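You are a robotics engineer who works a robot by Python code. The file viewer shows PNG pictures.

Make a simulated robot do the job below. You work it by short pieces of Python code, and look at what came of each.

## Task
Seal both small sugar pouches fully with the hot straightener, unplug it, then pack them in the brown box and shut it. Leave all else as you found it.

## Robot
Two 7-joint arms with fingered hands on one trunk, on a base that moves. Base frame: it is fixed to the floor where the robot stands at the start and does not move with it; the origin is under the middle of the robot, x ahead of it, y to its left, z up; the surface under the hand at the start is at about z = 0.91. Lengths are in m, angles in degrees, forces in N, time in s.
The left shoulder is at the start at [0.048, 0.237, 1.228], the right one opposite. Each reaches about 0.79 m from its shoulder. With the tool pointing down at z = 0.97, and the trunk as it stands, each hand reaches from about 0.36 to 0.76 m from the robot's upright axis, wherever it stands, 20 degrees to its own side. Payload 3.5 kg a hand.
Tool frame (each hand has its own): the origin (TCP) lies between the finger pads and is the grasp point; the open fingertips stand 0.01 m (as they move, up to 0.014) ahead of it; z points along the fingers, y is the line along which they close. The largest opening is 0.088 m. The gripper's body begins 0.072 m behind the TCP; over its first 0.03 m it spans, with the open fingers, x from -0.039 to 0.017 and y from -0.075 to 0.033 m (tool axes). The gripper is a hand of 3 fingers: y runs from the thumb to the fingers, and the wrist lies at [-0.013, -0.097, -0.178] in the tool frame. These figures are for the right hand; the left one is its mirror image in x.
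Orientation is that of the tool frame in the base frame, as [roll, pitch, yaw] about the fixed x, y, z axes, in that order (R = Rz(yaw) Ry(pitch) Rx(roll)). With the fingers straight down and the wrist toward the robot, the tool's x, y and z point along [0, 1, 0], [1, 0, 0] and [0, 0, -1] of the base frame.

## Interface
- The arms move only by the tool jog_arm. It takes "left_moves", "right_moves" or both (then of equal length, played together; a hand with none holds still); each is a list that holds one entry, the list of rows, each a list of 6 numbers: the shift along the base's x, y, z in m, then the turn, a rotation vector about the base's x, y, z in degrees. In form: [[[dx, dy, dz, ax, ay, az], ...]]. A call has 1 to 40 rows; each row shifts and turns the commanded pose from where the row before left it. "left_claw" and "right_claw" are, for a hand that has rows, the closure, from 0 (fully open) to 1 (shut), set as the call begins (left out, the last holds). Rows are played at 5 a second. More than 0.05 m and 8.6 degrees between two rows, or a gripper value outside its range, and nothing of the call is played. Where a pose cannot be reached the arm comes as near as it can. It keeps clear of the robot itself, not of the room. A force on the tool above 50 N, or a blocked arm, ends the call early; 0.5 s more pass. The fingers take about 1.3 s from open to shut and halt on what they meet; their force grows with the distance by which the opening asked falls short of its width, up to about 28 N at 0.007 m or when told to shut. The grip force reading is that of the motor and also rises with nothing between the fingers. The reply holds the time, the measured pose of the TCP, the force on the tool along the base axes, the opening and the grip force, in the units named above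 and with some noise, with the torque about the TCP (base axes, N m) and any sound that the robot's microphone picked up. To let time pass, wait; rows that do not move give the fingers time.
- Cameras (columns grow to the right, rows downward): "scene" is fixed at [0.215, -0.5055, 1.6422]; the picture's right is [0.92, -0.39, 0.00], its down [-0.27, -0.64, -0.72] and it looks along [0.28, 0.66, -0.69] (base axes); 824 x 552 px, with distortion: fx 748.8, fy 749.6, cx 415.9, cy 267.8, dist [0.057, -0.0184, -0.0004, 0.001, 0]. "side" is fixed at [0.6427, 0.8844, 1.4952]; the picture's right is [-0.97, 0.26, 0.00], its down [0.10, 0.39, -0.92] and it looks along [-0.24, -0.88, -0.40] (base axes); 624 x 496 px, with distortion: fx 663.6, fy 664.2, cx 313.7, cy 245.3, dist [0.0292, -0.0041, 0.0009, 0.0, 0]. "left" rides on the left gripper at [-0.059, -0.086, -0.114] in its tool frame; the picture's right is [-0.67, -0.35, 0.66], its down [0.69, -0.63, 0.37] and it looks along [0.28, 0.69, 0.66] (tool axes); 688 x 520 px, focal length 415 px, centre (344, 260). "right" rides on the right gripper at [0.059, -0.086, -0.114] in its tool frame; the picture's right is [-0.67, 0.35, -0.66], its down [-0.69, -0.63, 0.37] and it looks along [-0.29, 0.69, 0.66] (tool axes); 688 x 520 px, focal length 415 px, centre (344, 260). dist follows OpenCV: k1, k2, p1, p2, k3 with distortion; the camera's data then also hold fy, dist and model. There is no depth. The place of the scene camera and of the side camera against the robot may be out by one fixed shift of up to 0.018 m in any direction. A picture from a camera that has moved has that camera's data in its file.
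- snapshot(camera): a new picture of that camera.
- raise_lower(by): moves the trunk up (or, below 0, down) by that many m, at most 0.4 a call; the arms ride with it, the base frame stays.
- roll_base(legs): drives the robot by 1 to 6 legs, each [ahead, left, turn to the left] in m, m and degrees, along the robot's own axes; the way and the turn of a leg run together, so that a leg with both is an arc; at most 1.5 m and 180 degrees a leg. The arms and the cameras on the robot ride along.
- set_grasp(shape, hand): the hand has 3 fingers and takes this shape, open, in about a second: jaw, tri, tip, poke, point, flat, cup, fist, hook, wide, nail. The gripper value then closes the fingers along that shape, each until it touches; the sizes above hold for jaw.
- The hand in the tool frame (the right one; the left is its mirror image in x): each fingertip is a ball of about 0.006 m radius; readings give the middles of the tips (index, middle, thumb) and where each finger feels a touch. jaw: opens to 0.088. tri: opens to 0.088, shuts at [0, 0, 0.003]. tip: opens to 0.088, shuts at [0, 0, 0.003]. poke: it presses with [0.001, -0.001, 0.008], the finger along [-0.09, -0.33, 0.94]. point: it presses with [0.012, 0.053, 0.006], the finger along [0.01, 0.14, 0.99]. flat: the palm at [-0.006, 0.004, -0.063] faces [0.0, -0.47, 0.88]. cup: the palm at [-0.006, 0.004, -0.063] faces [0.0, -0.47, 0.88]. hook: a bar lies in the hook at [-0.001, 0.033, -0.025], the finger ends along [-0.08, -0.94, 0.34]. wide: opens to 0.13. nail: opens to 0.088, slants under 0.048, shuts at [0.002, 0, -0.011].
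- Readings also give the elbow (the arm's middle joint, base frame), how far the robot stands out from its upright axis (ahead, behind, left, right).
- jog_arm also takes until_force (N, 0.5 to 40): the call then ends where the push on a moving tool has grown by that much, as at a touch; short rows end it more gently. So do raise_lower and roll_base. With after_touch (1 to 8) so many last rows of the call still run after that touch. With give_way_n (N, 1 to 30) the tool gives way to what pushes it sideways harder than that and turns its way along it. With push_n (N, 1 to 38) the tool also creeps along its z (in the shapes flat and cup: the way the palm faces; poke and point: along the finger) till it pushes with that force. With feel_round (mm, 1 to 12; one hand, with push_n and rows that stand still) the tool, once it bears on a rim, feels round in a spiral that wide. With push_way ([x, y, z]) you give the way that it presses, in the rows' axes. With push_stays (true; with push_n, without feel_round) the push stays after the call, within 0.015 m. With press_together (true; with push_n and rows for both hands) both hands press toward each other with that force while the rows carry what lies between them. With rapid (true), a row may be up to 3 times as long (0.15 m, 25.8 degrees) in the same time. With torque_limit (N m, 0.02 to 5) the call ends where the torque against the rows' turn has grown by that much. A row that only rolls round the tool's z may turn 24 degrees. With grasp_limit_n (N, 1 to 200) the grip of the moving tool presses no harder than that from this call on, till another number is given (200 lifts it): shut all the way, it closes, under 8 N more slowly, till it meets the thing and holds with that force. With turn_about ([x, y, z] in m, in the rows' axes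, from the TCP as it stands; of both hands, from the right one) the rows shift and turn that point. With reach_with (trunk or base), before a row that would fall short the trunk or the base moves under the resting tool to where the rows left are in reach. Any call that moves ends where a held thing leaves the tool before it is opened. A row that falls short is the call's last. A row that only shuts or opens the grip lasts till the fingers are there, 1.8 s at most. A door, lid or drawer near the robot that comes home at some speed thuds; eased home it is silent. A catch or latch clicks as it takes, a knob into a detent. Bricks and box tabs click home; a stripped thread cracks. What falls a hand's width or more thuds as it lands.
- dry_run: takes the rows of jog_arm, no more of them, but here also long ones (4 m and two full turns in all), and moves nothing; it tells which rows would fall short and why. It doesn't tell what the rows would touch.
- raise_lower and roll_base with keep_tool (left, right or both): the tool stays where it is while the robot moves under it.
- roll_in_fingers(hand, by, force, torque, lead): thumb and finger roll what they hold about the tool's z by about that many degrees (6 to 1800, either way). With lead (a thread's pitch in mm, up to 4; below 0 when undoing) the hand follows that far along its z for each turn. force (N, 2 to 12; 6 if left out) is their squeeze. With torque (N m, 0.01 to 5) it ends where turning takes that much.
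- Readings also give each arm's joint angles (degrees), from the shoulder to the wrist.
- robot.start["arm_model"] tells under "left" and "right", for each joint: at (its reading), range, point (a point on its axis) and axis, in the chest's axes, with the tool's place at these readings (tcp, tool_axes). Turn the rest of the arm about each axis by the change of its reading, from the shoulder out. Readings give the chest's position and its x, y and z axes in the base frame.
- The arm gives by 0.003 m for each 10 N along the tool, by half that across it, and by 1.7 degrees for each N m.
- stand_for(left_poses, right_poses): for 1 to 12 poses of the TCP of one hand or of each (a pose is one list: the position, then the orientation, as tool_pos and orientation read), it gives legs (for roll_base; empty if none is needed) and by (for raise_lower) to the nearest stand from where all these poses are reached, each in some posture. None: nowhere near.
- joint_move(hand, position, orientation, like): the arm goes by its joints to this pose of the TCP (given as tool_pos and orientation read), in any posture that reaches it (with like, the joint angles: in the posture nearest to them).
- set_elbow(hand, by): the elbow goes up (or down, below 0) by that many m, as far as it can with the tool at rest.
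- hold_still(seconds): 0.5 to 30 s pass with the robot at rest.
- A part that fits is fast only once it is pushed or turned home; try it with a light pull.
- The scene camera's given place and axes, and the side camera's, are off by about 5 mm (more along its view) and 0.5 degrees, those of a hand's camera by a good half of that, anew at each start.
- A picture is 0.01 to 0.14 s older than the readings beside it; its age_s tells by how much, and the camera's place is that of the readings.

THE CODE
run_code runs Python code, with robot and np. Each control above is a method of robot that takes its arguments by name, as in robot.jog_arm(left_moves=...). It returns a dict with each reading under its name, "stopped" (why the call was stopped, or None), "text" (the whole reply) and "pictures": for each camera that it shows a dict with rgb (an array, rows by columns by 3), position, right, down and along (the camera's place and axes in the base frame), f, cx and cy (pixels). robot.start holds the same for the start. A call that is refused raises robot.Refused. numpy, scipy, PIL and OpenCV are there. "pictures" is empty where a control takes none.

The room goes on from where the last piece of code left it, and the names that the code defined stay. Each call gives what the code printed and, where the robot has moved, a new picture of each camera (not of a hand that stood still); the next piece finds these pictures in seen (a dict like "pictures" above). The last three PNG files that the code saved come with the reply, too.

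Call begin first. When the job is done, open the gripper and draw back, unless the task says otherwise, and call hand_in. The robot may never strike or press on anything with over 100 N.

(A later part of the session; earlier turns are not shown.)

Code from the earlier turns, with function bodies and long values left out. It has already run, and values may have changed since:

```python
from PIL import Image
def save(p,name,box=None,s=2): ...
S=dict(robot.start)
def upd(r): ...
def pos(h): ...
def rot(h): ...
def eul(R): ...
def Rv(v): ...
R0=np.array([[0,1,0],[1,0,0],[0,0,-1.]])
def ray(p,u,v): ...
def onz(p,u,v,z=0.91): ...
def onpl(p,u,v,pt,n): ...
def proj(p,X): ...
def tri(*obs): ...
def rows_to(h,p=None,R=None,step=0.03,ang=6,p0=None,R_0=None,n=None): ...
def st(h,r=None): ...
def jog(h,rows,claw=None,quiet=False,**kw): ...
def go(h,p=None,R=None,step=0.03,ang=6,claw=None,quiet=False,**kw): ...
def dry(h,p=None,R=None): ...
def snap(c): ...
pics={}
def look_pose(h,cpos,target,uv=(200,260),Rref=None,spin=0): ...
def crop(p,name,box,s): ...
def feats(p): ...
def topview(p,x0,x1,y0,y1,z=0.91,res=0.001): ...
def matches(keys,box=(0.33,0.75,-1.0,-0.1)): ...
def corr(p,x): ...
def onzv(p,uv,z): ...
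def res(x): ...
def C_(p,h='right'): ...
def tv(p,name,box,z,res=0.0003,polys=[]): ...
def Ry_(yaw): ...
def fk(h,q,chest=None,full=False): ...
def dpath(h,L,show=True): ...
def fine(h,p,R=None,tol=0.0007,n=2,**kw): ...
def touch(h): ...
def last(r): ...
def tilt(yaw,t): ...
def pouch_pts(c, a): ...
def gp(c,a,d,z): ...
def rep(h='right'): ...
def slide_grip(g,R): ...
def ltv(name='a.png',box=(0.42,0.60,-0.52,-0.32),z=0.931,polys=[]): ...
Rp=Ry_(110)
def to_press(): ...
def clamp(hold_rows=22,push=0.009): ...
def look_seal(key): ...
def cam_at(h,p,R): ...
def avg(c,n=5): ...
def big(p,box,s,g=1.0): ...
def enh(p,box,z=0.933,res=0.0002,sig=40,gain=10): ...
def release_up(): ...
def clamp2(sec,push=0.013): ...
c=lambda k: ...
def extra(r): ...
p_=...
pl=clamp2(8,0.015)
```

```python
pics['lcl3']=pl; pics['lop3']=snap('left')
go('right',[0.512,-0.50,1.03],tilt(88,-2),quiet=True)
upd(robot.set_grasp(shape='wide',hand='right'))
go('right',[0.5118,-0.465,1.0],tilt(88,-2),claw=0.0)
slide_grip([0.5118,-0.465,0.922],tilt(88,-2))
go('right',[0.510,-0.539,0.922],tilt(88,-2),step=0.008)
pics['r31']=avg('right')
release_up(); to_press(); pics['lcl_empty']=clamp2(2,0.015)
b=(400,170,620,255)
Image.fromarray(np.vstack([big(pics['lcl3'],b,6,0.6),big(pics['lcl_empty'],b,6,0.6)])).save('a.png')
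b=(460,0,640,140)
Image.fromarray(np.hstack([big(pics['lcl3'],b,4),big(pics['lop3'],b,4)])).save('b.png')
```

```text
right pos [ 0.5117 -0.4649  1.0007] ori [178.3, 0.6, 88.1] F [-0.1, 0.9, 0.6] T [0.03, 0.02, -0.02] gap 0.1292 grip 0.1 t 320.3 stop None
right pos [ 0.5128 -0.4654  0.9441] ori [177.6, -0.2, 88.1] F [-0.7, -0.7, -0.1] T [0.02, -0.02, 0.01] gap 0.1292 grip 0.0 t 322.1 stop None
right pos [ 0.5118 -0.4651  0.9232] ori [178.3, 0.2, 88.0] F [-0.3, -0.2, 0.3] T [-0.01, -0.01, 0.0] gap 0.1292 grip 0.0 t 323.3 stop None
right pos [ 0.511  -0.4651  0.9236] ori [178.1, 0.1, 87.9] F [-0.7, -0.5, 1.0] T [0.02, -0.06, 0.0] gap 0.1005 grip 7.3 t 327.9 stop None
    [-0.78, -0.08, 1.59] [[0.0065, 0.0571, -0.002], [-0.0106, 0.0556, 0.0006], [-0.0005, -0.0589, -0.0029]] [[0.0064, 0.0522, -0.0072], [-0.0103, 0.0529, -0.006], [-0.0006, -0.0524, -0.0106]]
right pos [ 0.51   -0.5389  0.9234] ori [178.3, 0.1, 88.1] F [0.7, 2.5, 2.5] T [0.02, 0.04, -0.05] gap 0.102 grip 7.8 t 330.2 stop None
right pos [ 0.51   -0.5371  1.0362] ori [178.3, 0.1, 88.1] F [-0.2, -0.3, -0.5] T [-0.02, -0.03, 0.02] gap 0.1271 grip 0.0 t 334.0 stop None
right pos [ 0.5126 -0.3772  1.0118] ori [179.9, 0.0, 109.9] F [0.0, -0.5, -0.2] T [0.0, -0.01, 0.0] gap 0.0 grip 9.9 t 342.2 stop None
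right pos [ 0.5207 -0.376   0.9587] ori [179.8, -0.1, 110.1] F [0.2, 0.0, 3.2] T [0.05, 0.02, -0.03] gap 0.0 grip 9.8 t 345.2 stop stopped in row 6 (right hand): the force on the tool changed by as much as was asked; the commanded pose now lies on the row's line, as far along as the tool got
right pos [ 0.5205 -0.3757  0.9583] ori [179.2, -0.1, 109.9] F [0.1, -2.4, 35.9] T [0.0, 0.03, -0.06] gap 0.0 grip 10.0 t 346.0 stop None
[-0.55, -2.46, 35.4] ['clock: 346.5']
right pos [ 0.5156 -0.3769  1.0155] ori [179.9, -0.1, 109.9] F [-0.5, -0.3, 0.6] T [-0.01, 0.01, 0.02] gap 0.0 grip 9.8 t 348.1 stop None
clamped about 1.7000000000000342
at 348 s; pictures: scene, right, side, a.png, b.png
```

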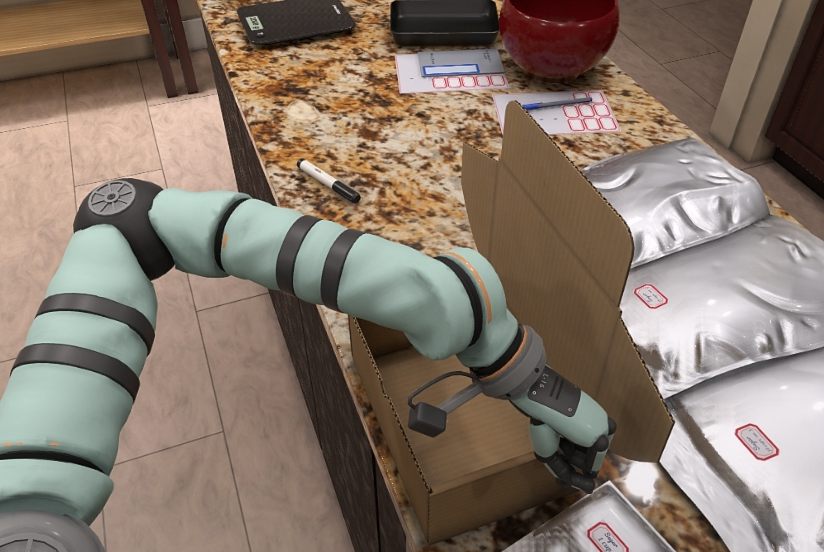

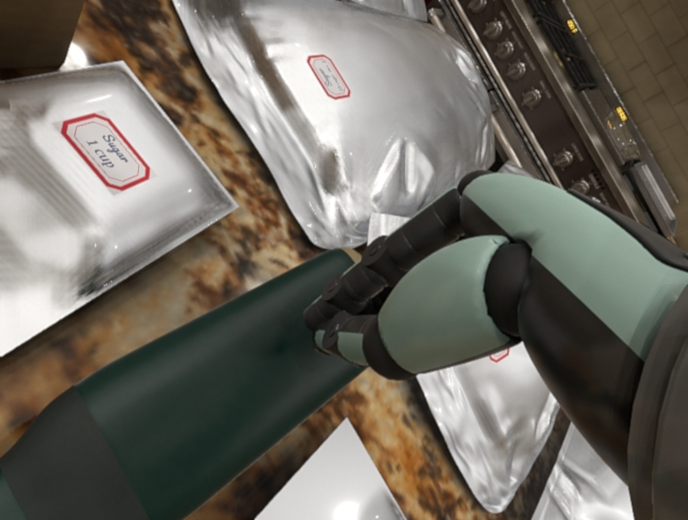

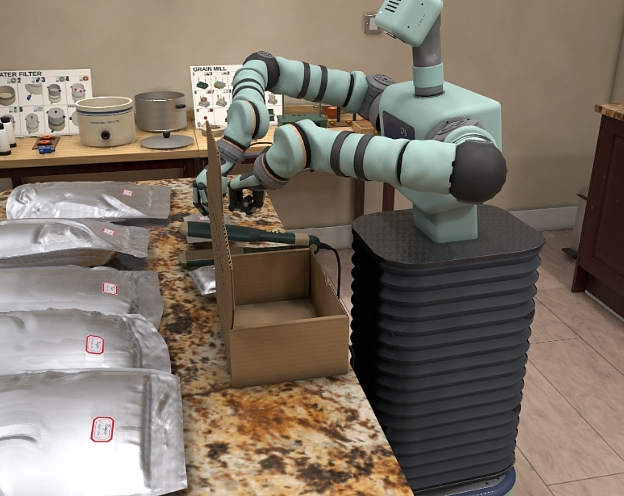

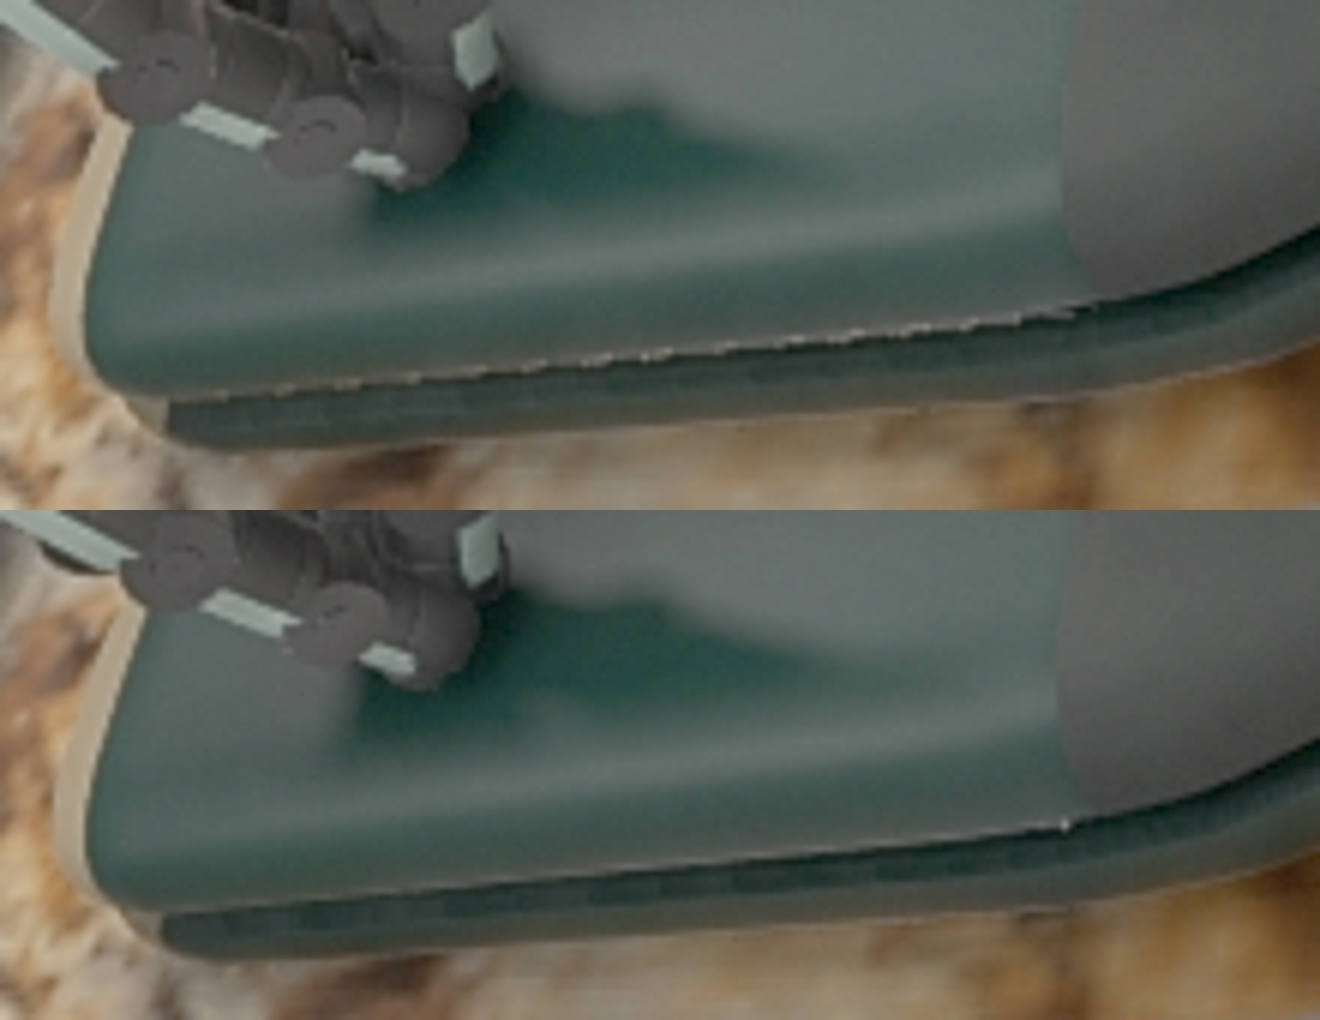

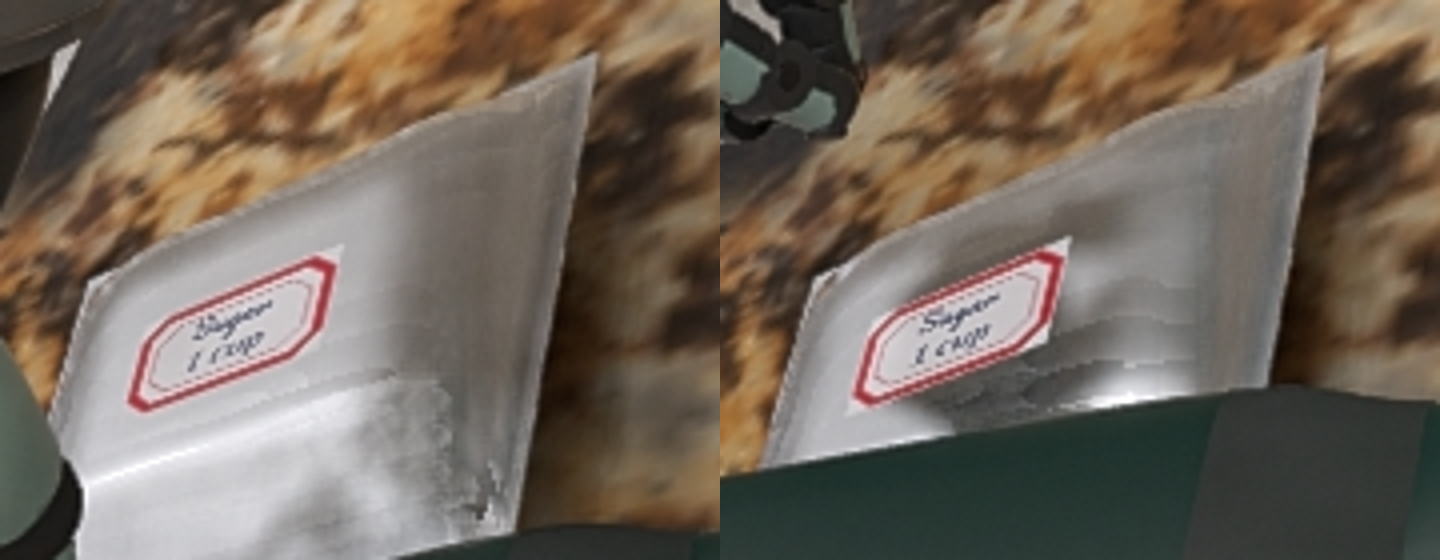

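```python
save(pics['r31'],'a.png',(0,40,400,380),3)
go('right',[0.50,-0.46,1.05],Ry_(90),quiet=True)
views=[]
for cp,yaw,uv in [([0.47,-0.40,1.10],60,(180,230)),([0.40,-0.47,1.08],110,(200,200)),([0.46,-0.56,1.10],140,(190,220))]:
    p,R=look_pose('right',cp,[0.513,-0.46,0.932],uv,Ry_(yaw)); print(p,eul(R)); dpath('right',[(p,R)]); views.append((p,R))
```

```text
[ 0.4735 -0.4994  0.9834] [-168.3862    9.9061   55.0491]
3 every row is in reach
[ 0.4968 -0.5254  0.9749] [-178.6479    9.1022  103.0451]
2 every row is in reach
[ 0.5476 -0.5257  0.979 ] [-177.8004   -4.2566  143.0107]
4 every row is in reach
at 349 s; pictures: scene, right, side, a.png
```

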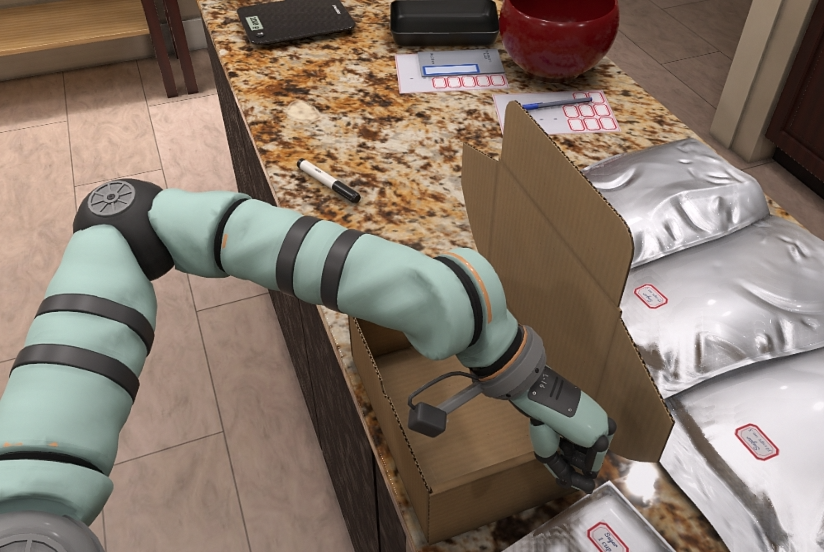

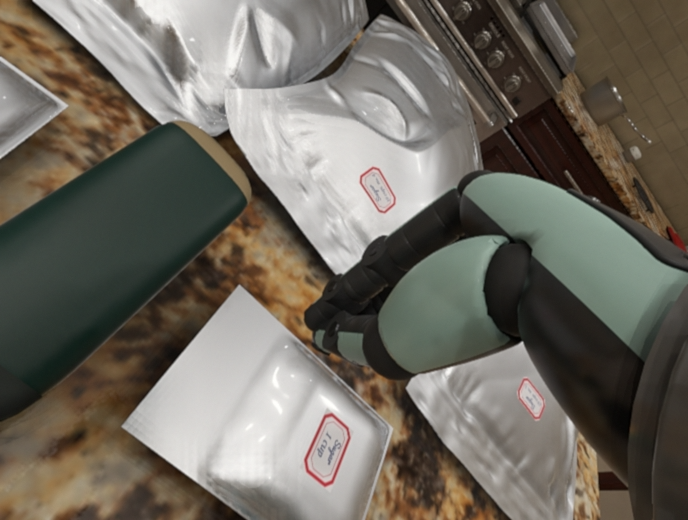

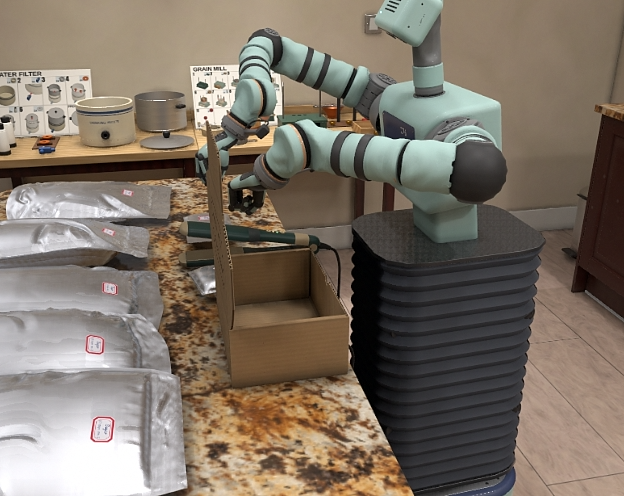

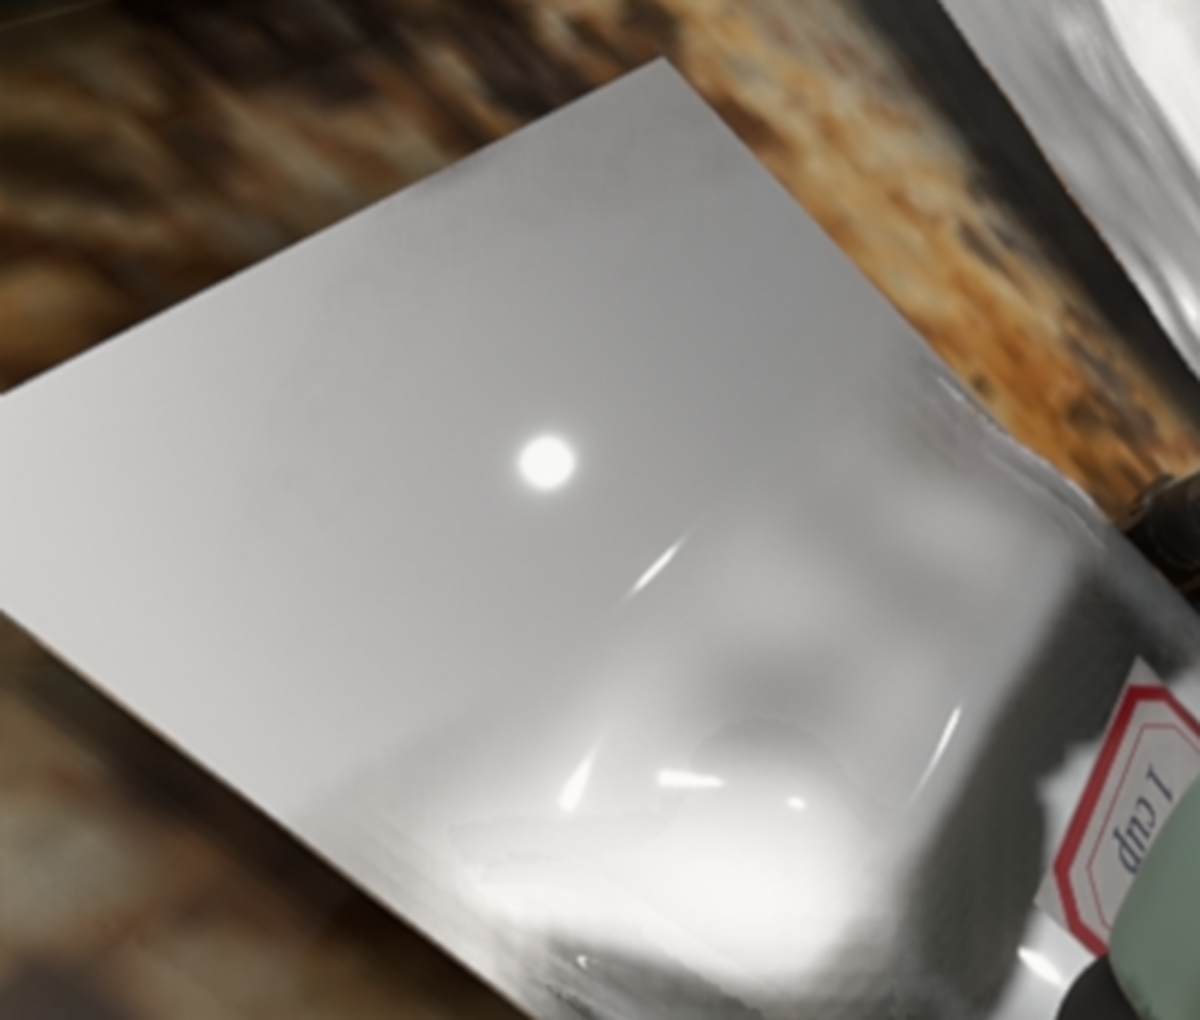

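```python
go('left',[0.42,-0.16,1.13],quiet=True); go('left',[0.34,-0.05,1.22],R0)
upd(robot.set_grasp(shape='wide',hand='right'))
go('right',[0.510,-0.539,1.0],tilt(88,-2),claw=0.0)
dpath('right',[([0.51,-0.539,0.922],tilt(88,-2)),([0.465,-0.66,0.922],tilt(110,-2)),([0.455,-0.75,0.922],tilt(178,-2)),([0.45,-0.83,0.922],tilt(178,-2)),([0.45,-0.83,1.02],tilt(178,-2))])
slide_grip([0.510,-0.539,0.922],tilt(88,-2))
go('right',[0.465,-0.66,0.923],tilt(110,-2),step=0.01,ang=3)
go('right',[0.455,-0.75,0.923],tilt(178,-2),step=0.01,ang=3); rep()
```

```text
left pos [ 0.3389 -0.0486  1.2211] ori [-179.9, -0.3, 90.1] F [0.3, 0.6, 0.6] T [0.01, 0.02, -0.02] gap 0.0001 grip 0.0 t 352.8 stop None
right pos [ 0.5089 -0.5401  1.0013] ori [178.2, 0.5, 87.8] F [0.6, 0.2, -0.7] T [0.01, -0.02, 0.0] gap 0.1297 grip 0.0 t 355.3 stop None
10 every row is in reach
right pos [ 0.5097 -0.5388  0.9449] ori [177.9, -0.3, 88.3] F [0.5, 0.8, -0.7] T [-0.02, -0.02, 0.03] gap 0.1297 grip 0.0 t 357.1 stop None
right pos [ 0.5084 -0.539   0.9227] ori [178.1, 0.3, 88.3] F [0.0, 0.5, 0.0] T [-0.01, -0.03, 0.02] gap 0.1297 grip 0.0 t 358.3 stop None
right pos [ 0.5097 -0.539   0.9247] ori [177.6, 0.2, 88.3] F [-0.3, -0.5, 3.9] T [-0.01, -0.09, -0.01] gap 0.1003 grip 8.0 t 362.9 stop None
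    [0.37, -0.32, 3.56] [[0.005, 0.0569, -0.0015], [-0.0091, 0.0554, -0.0002], [-0.0002, -0.0573, -0.0023]] [[0.0055, 0.052, -0.0057], [-0.008, 0.0525, -0.0049], [-0.0005, -0.0523, -0.01]]
right pos [ 0.4675 -0.661   0.9232] ori [177.9, 0.0, 109.7] F [0.8, 0.8, 5.0] T [0.04, -0.04, 0.06] gap 0.1 grip 8.1 t 366.2 stop None
right pos [ 0.4546 -0.7502  0.9218] ori [178.3, 0.0, 178.1] F [0.5, 2.1, 3.0] T [0.05, 0.03, -0.05] gap 0.1 grip 8.0 t 371.3 stop None
    [0.37, -0.32, 3.56] [[0.0055, 0.0583, -0.0016], [-0.0099, 0.0531, 0.0012], [-0.0003, -0.0572, -0.0025]] [[0.0063, 0.0541, -0.0097], [-0.0101, 0.0534, -0.0069], [-0.0007, -0.0525, -0.0114]]
at 371 s; pictures: scene, right, left, side
```

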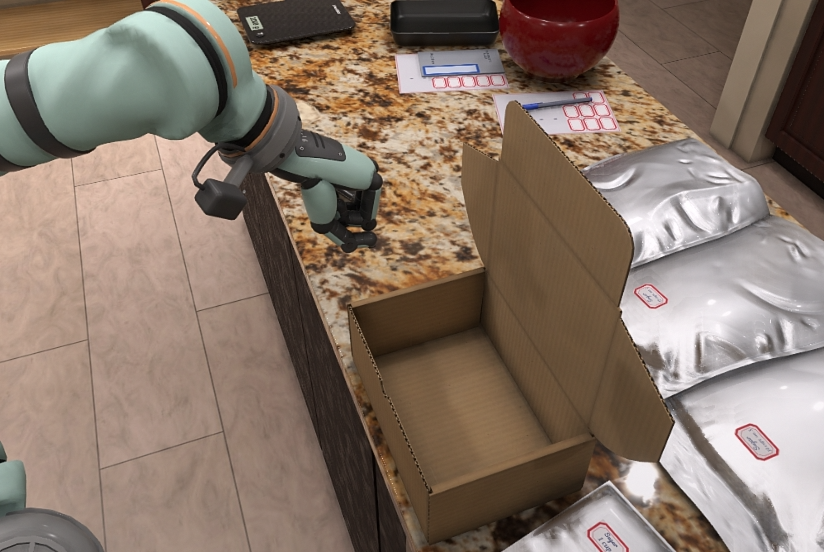

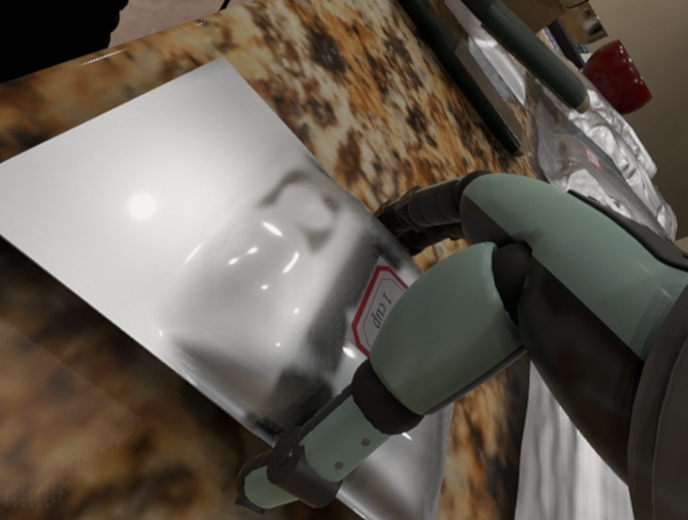

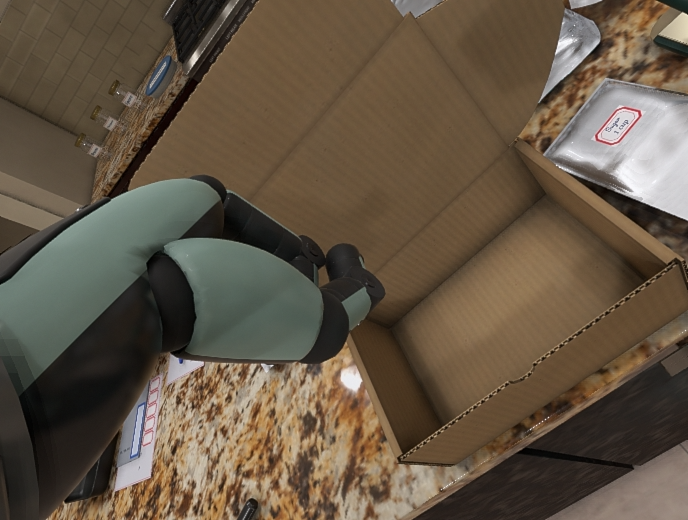

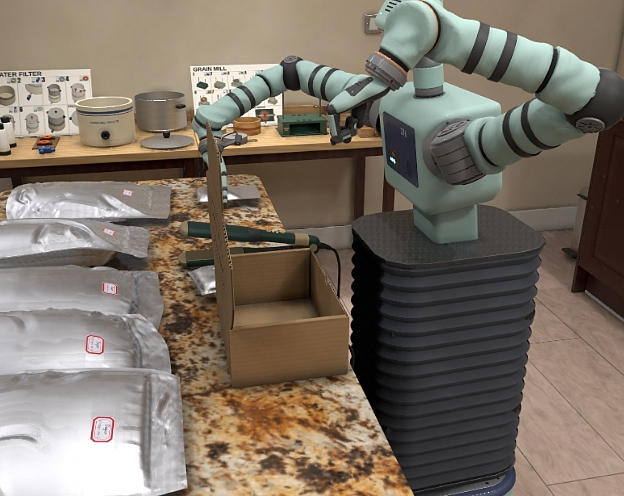

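```python
go('right',[0.452,-0.83,0.923],step=0.01)
jog('right',[[0]*6]*2,claw=0.17,quiet=True); jog('right',[[0]*6]*2,claw=0.0,quiet=True)
go('right',pos('right')+[0,0,0.12],step=0.02)
pics['r32']=snap('right'); tv(C_(pics['r32']),'a.png',(0.31,0.56,-0.93,-0.72),0.932,0.0003)
upd(robot.set_grasp(shape='jaw',hand='right'))
go('right',[0.44,-0.72,1.08],R0)
def Rt(theta,yaw=0): return Rv([0,0,yaw])@Rv([0,-theta,0])@R0
def P6(p,R): return [float(x) for x in list(p)+list(eul(R))]
print(Rt(55))
r=robot.stand_for(right_poses=[P6([0.36,-0.275,0.935],Rt(55)),P6([0.435,-0.27,0.932],Rt(55)),P6([0.43,-0.28,1.15],Rt(15)),P6([0.54,-0.57,1.07],Rt(15)),P6([0.40,-0.57,0.932],Rt(55))]); print(r['text'])
```

```text
right pos [ 0.4531 -0.8299  0.9232] ori [178.1, -0.1, 178.0] F [-0.8, 2.2, 3.3] T [0.08, 0.04, 0.0] gap 0.0988 grip 7.3 t 373.3 stop None
right pos [ 0.4544 -0.8297  1.0423] ori [178.2, 0.0, 178.1] F [-0.7, 0.4, 0.5] T [-0.03, -0.02, 0.05] gap 0.1297 grip 0.1 t 377.9 stop None
right pos [ 0.4396 -0.7191  1.0796] ori [179.8, 0.1, 89.8] F [-0.7, 0.8, 0.4] T [0.02, -0.01, 0.02] gap 0.0855 grip 0.0 t 382.7 stop None
[[ 0.      0.5736  0.8192]
 [ 1.      0.      0.    ]
 [ 0.      0.8192 -0.5736]]
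legs: [[0.0, 0.075, 0.0]]
by: 0.0
at 383 s; pictures: scene, right, side, a.png
```

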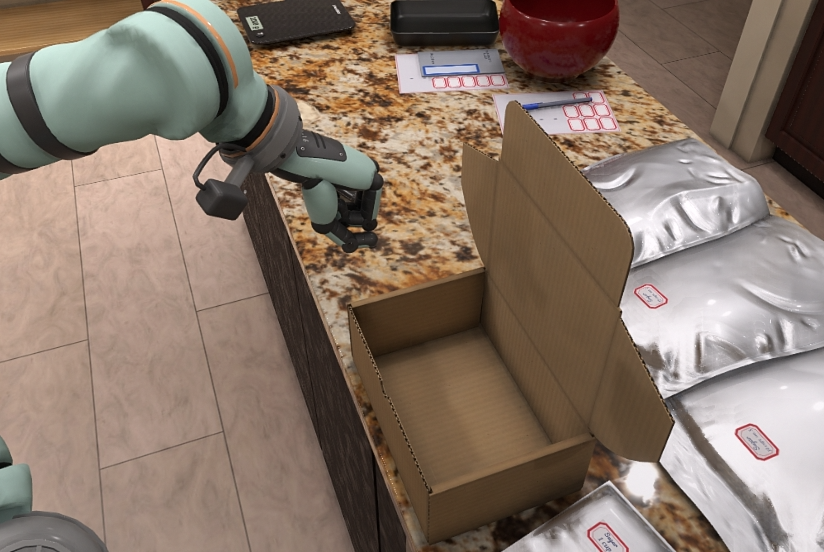

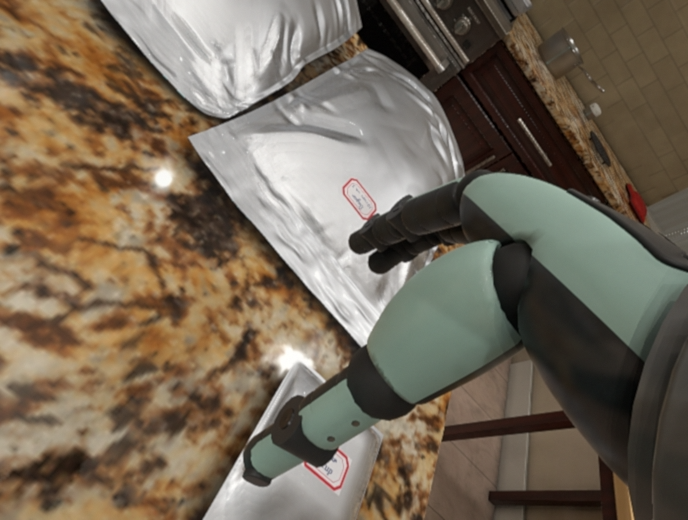

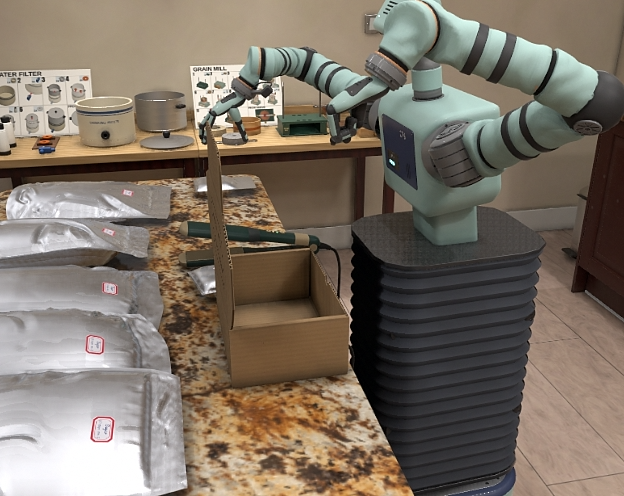

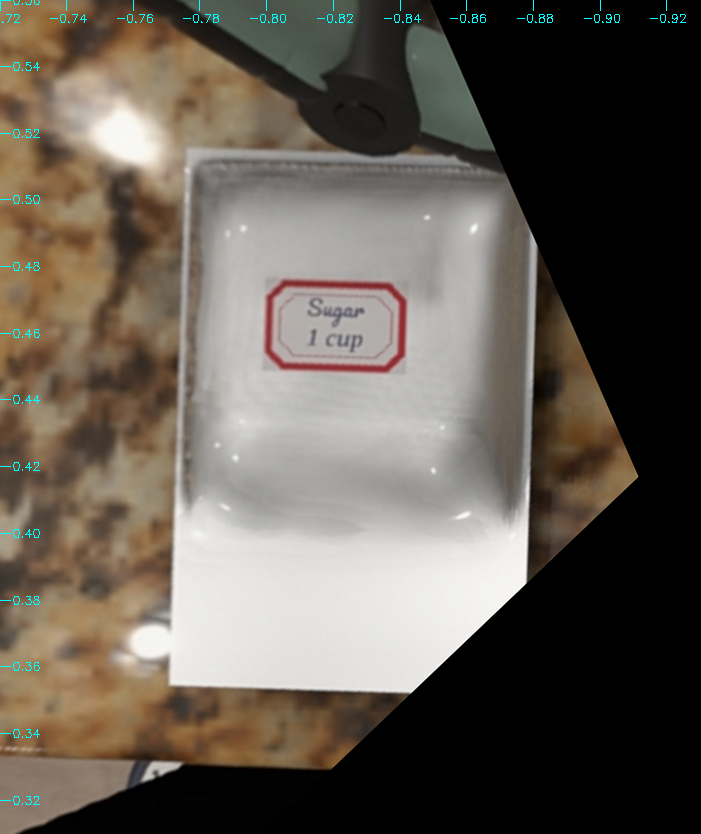

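```python
print(onz(seen['side'],585,295,0),onz(seen['side'],620,325,0))
r=upd(robot.roll_base(legs=[[-0.17,0,0]])); st('right'); print(S['robot x, y, heading'])
dpath('right',[([0.30,-0.80,1.05],Rt(55)),([0.31,-0.824,0.935],Rt(55)),([0.375,-0.824,0.935],Rt(55)),([0.42,-0.824,1.12],Rt(10))])
```

```text
[-1.3441 -1.5093  0.    ] [-1.3175 -1.2268  0.    ]
right pos [ 0.2682 -0.7198  1.079 ] ori [-179.8, -0.1, 89.8] F [0.0, -0.7, -0.3] T [-0.02, -0.01, 0.02] gap 0.0855 grip 0.1 t 384.7 stop None
[-0.191, -0.453, -0.2]
10 every row is in reach
at 385 s; pictures: scene, right, left, side
```

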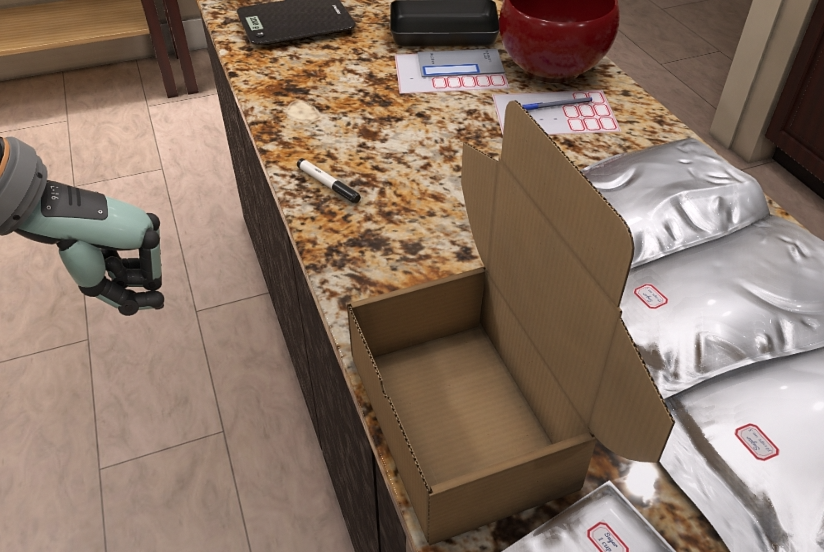

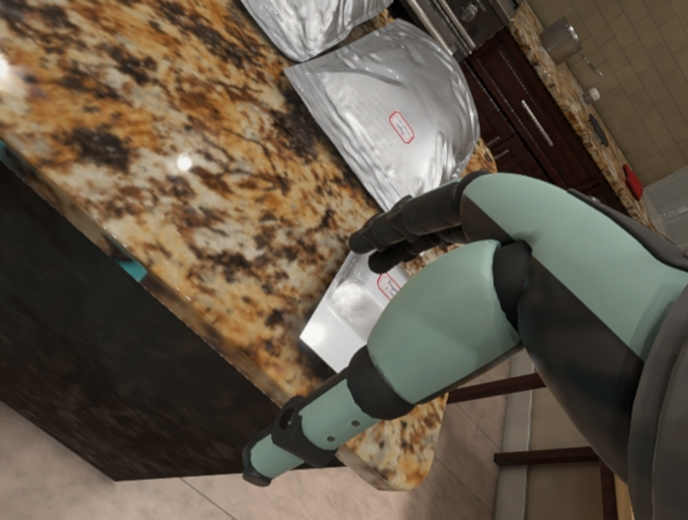

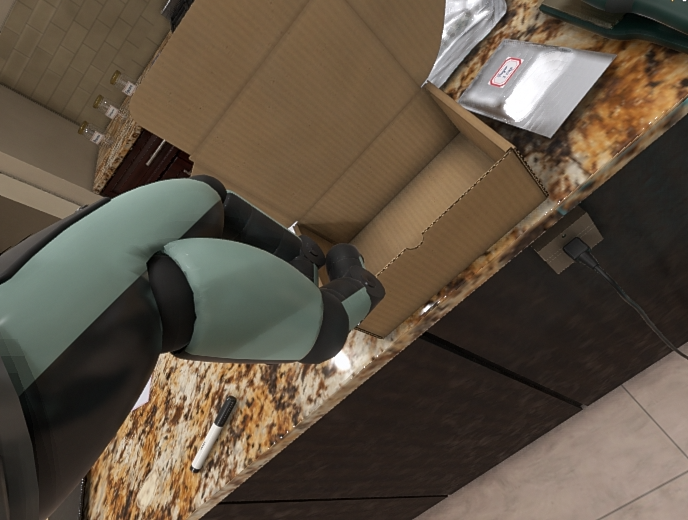

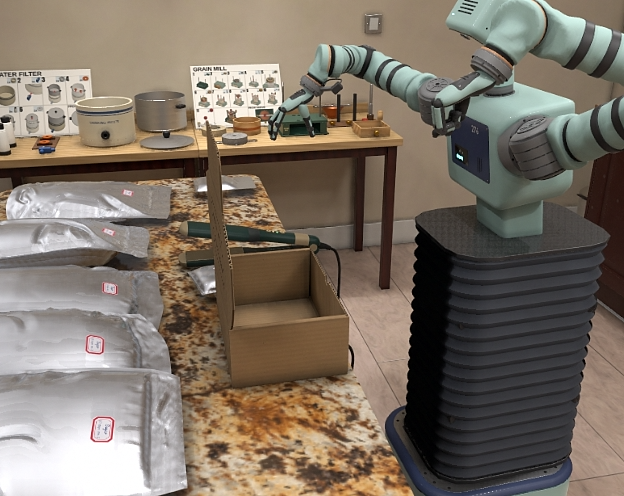

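```python
pics['l15']=seen['left']
go('right',[0.29,-0.81,1.03],Rt(55),claw=0.79,grasp_limit_n=200); print(S['right_elbow'],S['right_joint angles'])
go('right',[0.315,-0.824,0.936],Rt(55),step=0.015); fine('right',[0.315,-0.824,0.936],Rt(55)); print(S['right_elbow'],S['right_joint angles'],S['right_fingertips'])
def tips(h='right'): return pos(h)+np.array(S[h+'_fingertips'])@rot(h).T
print(tips())
pics['r33']=avg('right'); save(pics['r33'],'a.png',(100,200,460,520),4); crop(snap('side'),'b.png',(190,130,350,230),8)
```

```text
right pos [ 0.2897 -0.8121  1.0292] ori [124.7, 0.0, 90.2] F [0.2, 0.5, -0.1] T [-0.02, -0.01, -0.03] gap 0.0161 grip 0.1 t 387.2 stop None
[-0.0848, -0.9863, 1.2155] [38.0, 106.9, -60.8, 138.1, -20.6, -69.0, 150.8]
right pos [ 0.3166 -0.8232  0.9373] ori [125.0, -0.1, 89.8] F [0.0, -0.3, -0.5] T [-0.01, -0.01, 0.02] gap 0.0161 grip 0.0 t 389.0 stop None
right pos [ 0.3143 -0.8226  0.9363] ori [125.1, -0.2, 90.3] F [0.7, 0.5, 0.6] T [0.04, -0.04, -0.03] gap 0.0161 grip 0.0 t 390.5 stop None
[-0.0578, -0.9891, 1.1401] [34.8, 91.8, -66.9, 123.3, -33.2, -69.5, 154.1] [[0.0048, 0.0146, 0.0042], [-0.0087, 0.0152, 0.0031], [0.0006, -0.0158, 0.0033]]
[[ 0.3261 -0.8178  0.9458]
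 [ 0.3256 -0.8313  0.9469]
 [ 0.3079 -0.822   0.9215]]
at 390 s; pictures: scene, right, side, a.png, b.png
```

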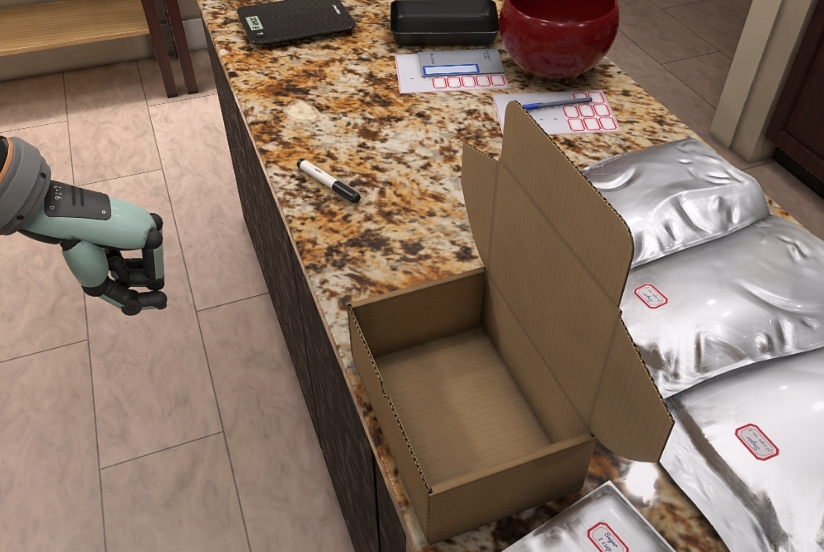

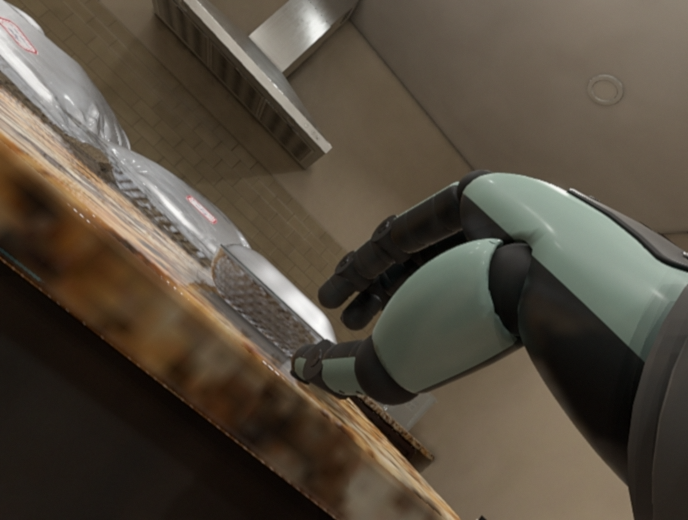

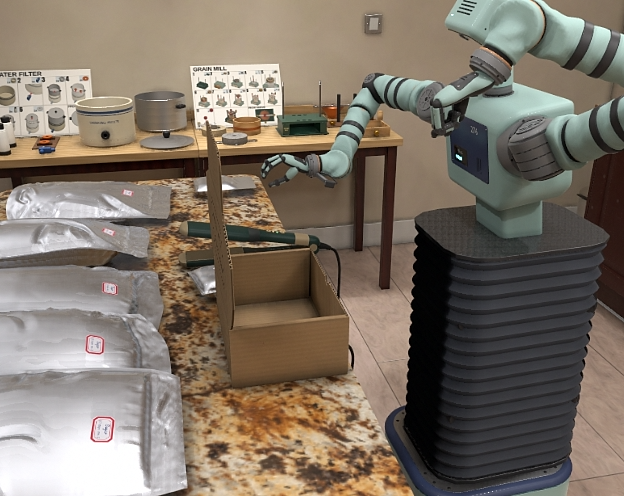

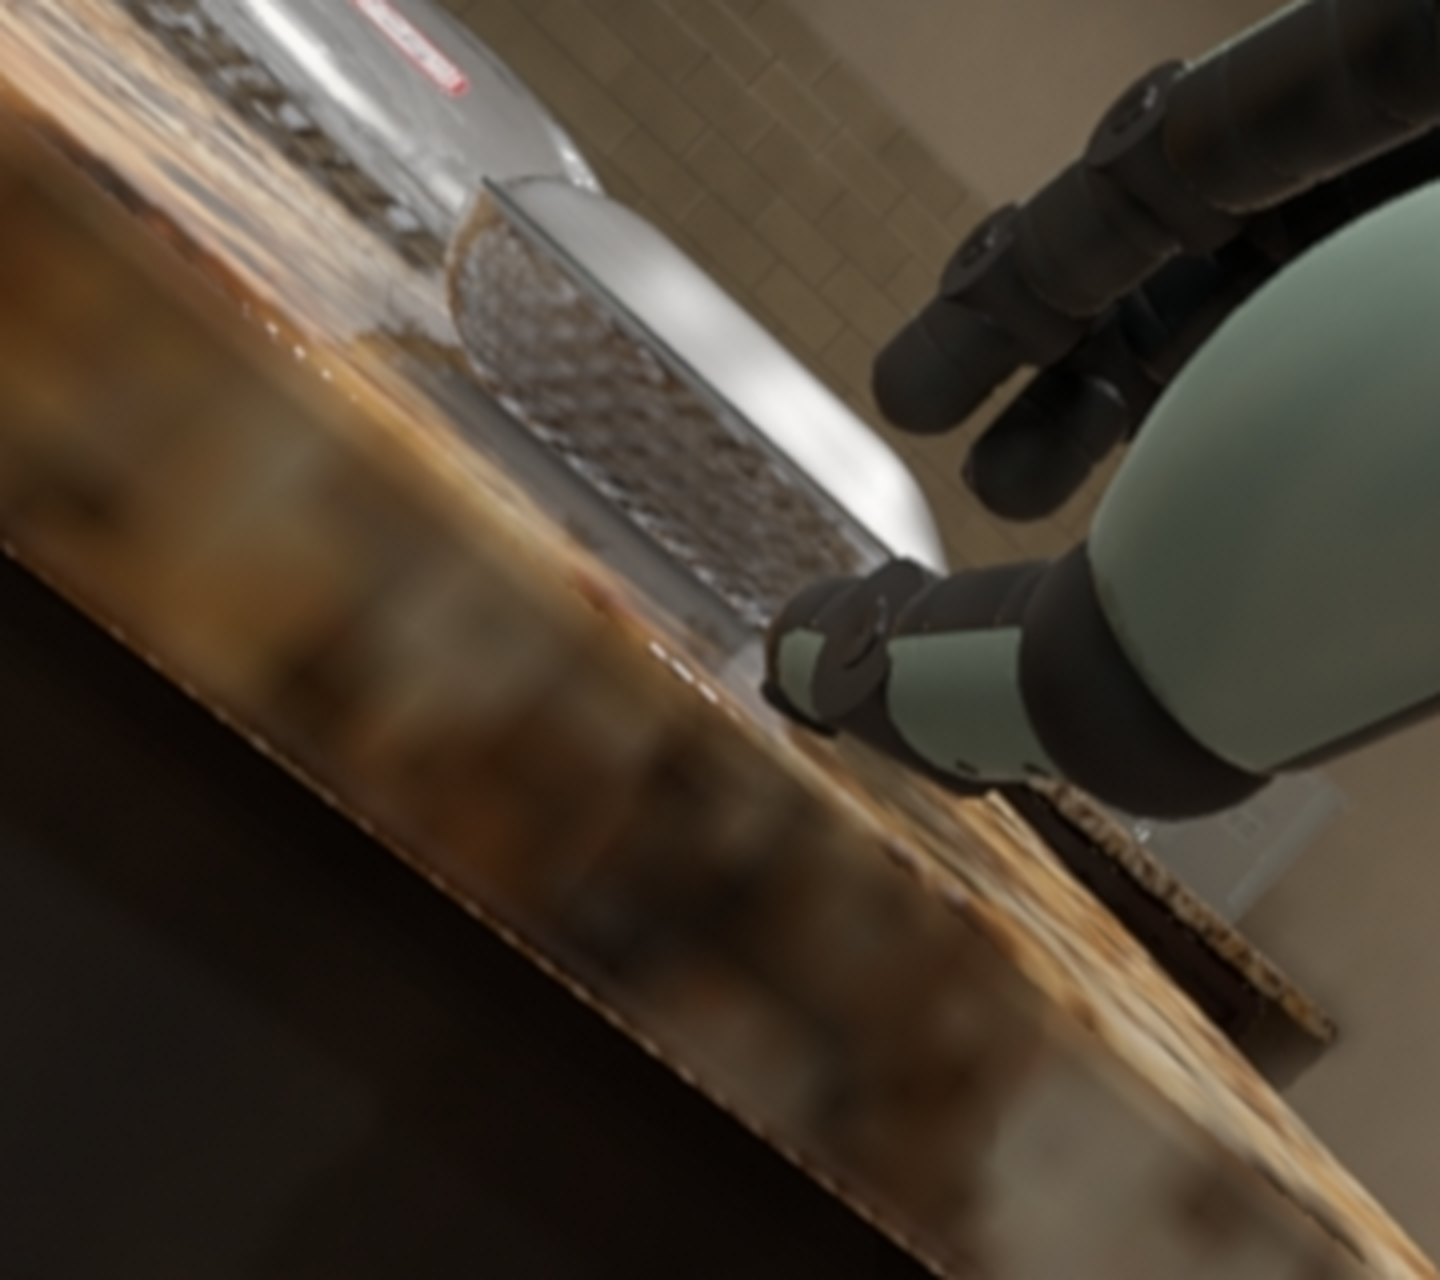

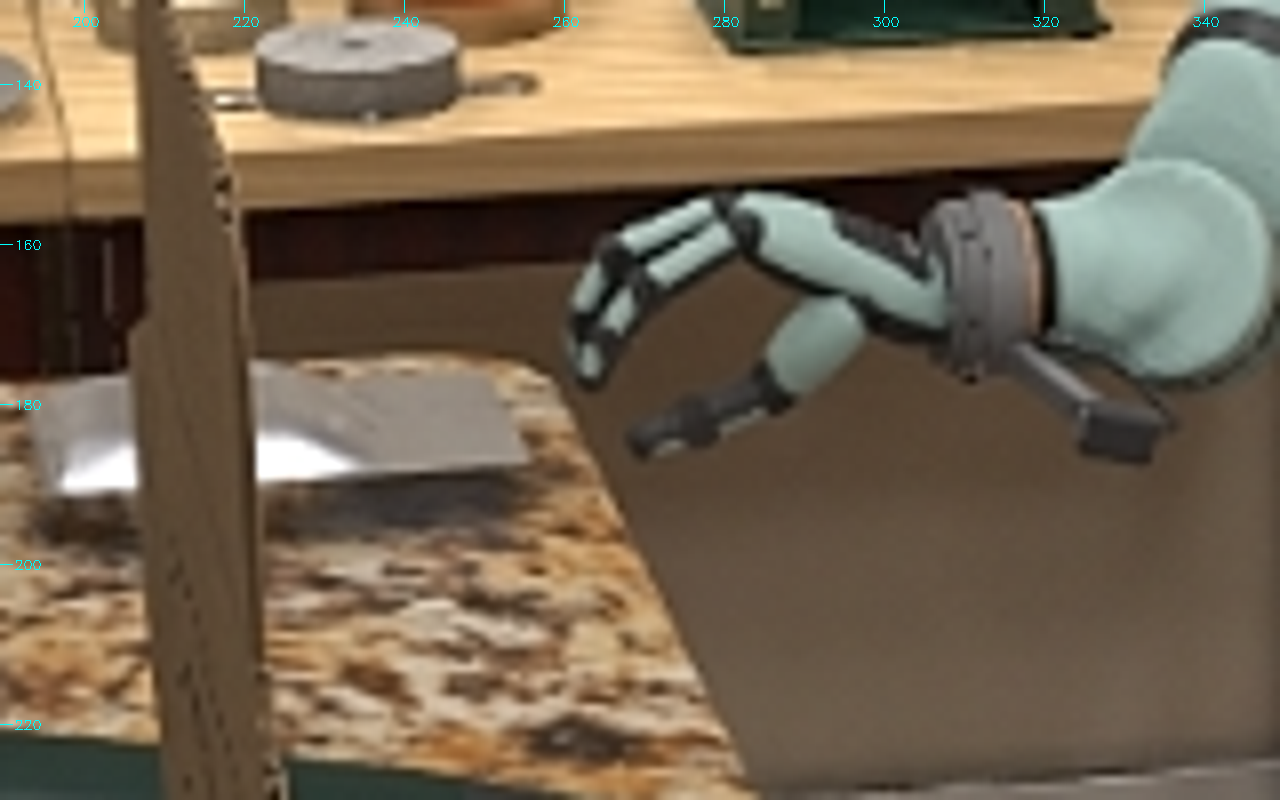

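```python
Rq=Rt(62)
go('right',[0.335,-0.824,0.9355],Rq,step=0.01); fine('right',[0.335,-0.824,0.9355],Rq); print(tips())
r=go('right',[0.378,-0.824,pos('right')[2]],step=0.005,until_force=2); print(tips(),S.get('right_touch') if 'right_touch' in r else None)
pics['r34']=avg('right'); save(pics['r34'],'a.png',(100,150,460,470),4); crop(snap('side'),'b.png',(190,130,350,230),8)
```

```text
right pos [ 0.335  -0.8237  0.9357] ori [118.1, 0.5, 90.1] F [1.0, 0.5, 0.4] T [0.03, 0.01, 0.04] gap 0.0161 grip 0.1 t 391.6 stop None
right pos [ 0.3351 -0.8244  0.9359] ori [117.9, 0.1, 89.9] F [-0.1, -0.3, 0.7] T [0.01, 0.01, -0.01] gap 0.0161 grip 0.1 t 392.1 stop None
[[ 0.3457 -0.8196  0.9468]
 [ 0.3449 -0.8331  0.9479]
 [ 0.3306 -0.8238  0.9204]]
right pos [ 0.3793 -0.822   0.9348] ori [117.9, 0.1, 89.8] F [0.0, 0.0, 0.0] T [-0.02, 0.0, 0.01] gap 0.0161 grip 0.0 t 394.4 stop None
[[ 0.3899 -0.8172  0.9457]
 [ 0.3891 -0.8307  0.9468]
 [ 0.3748 -0.8214  0.9193]] None
at 394 s; pictures: scene, right, side, a.png, b.png
```

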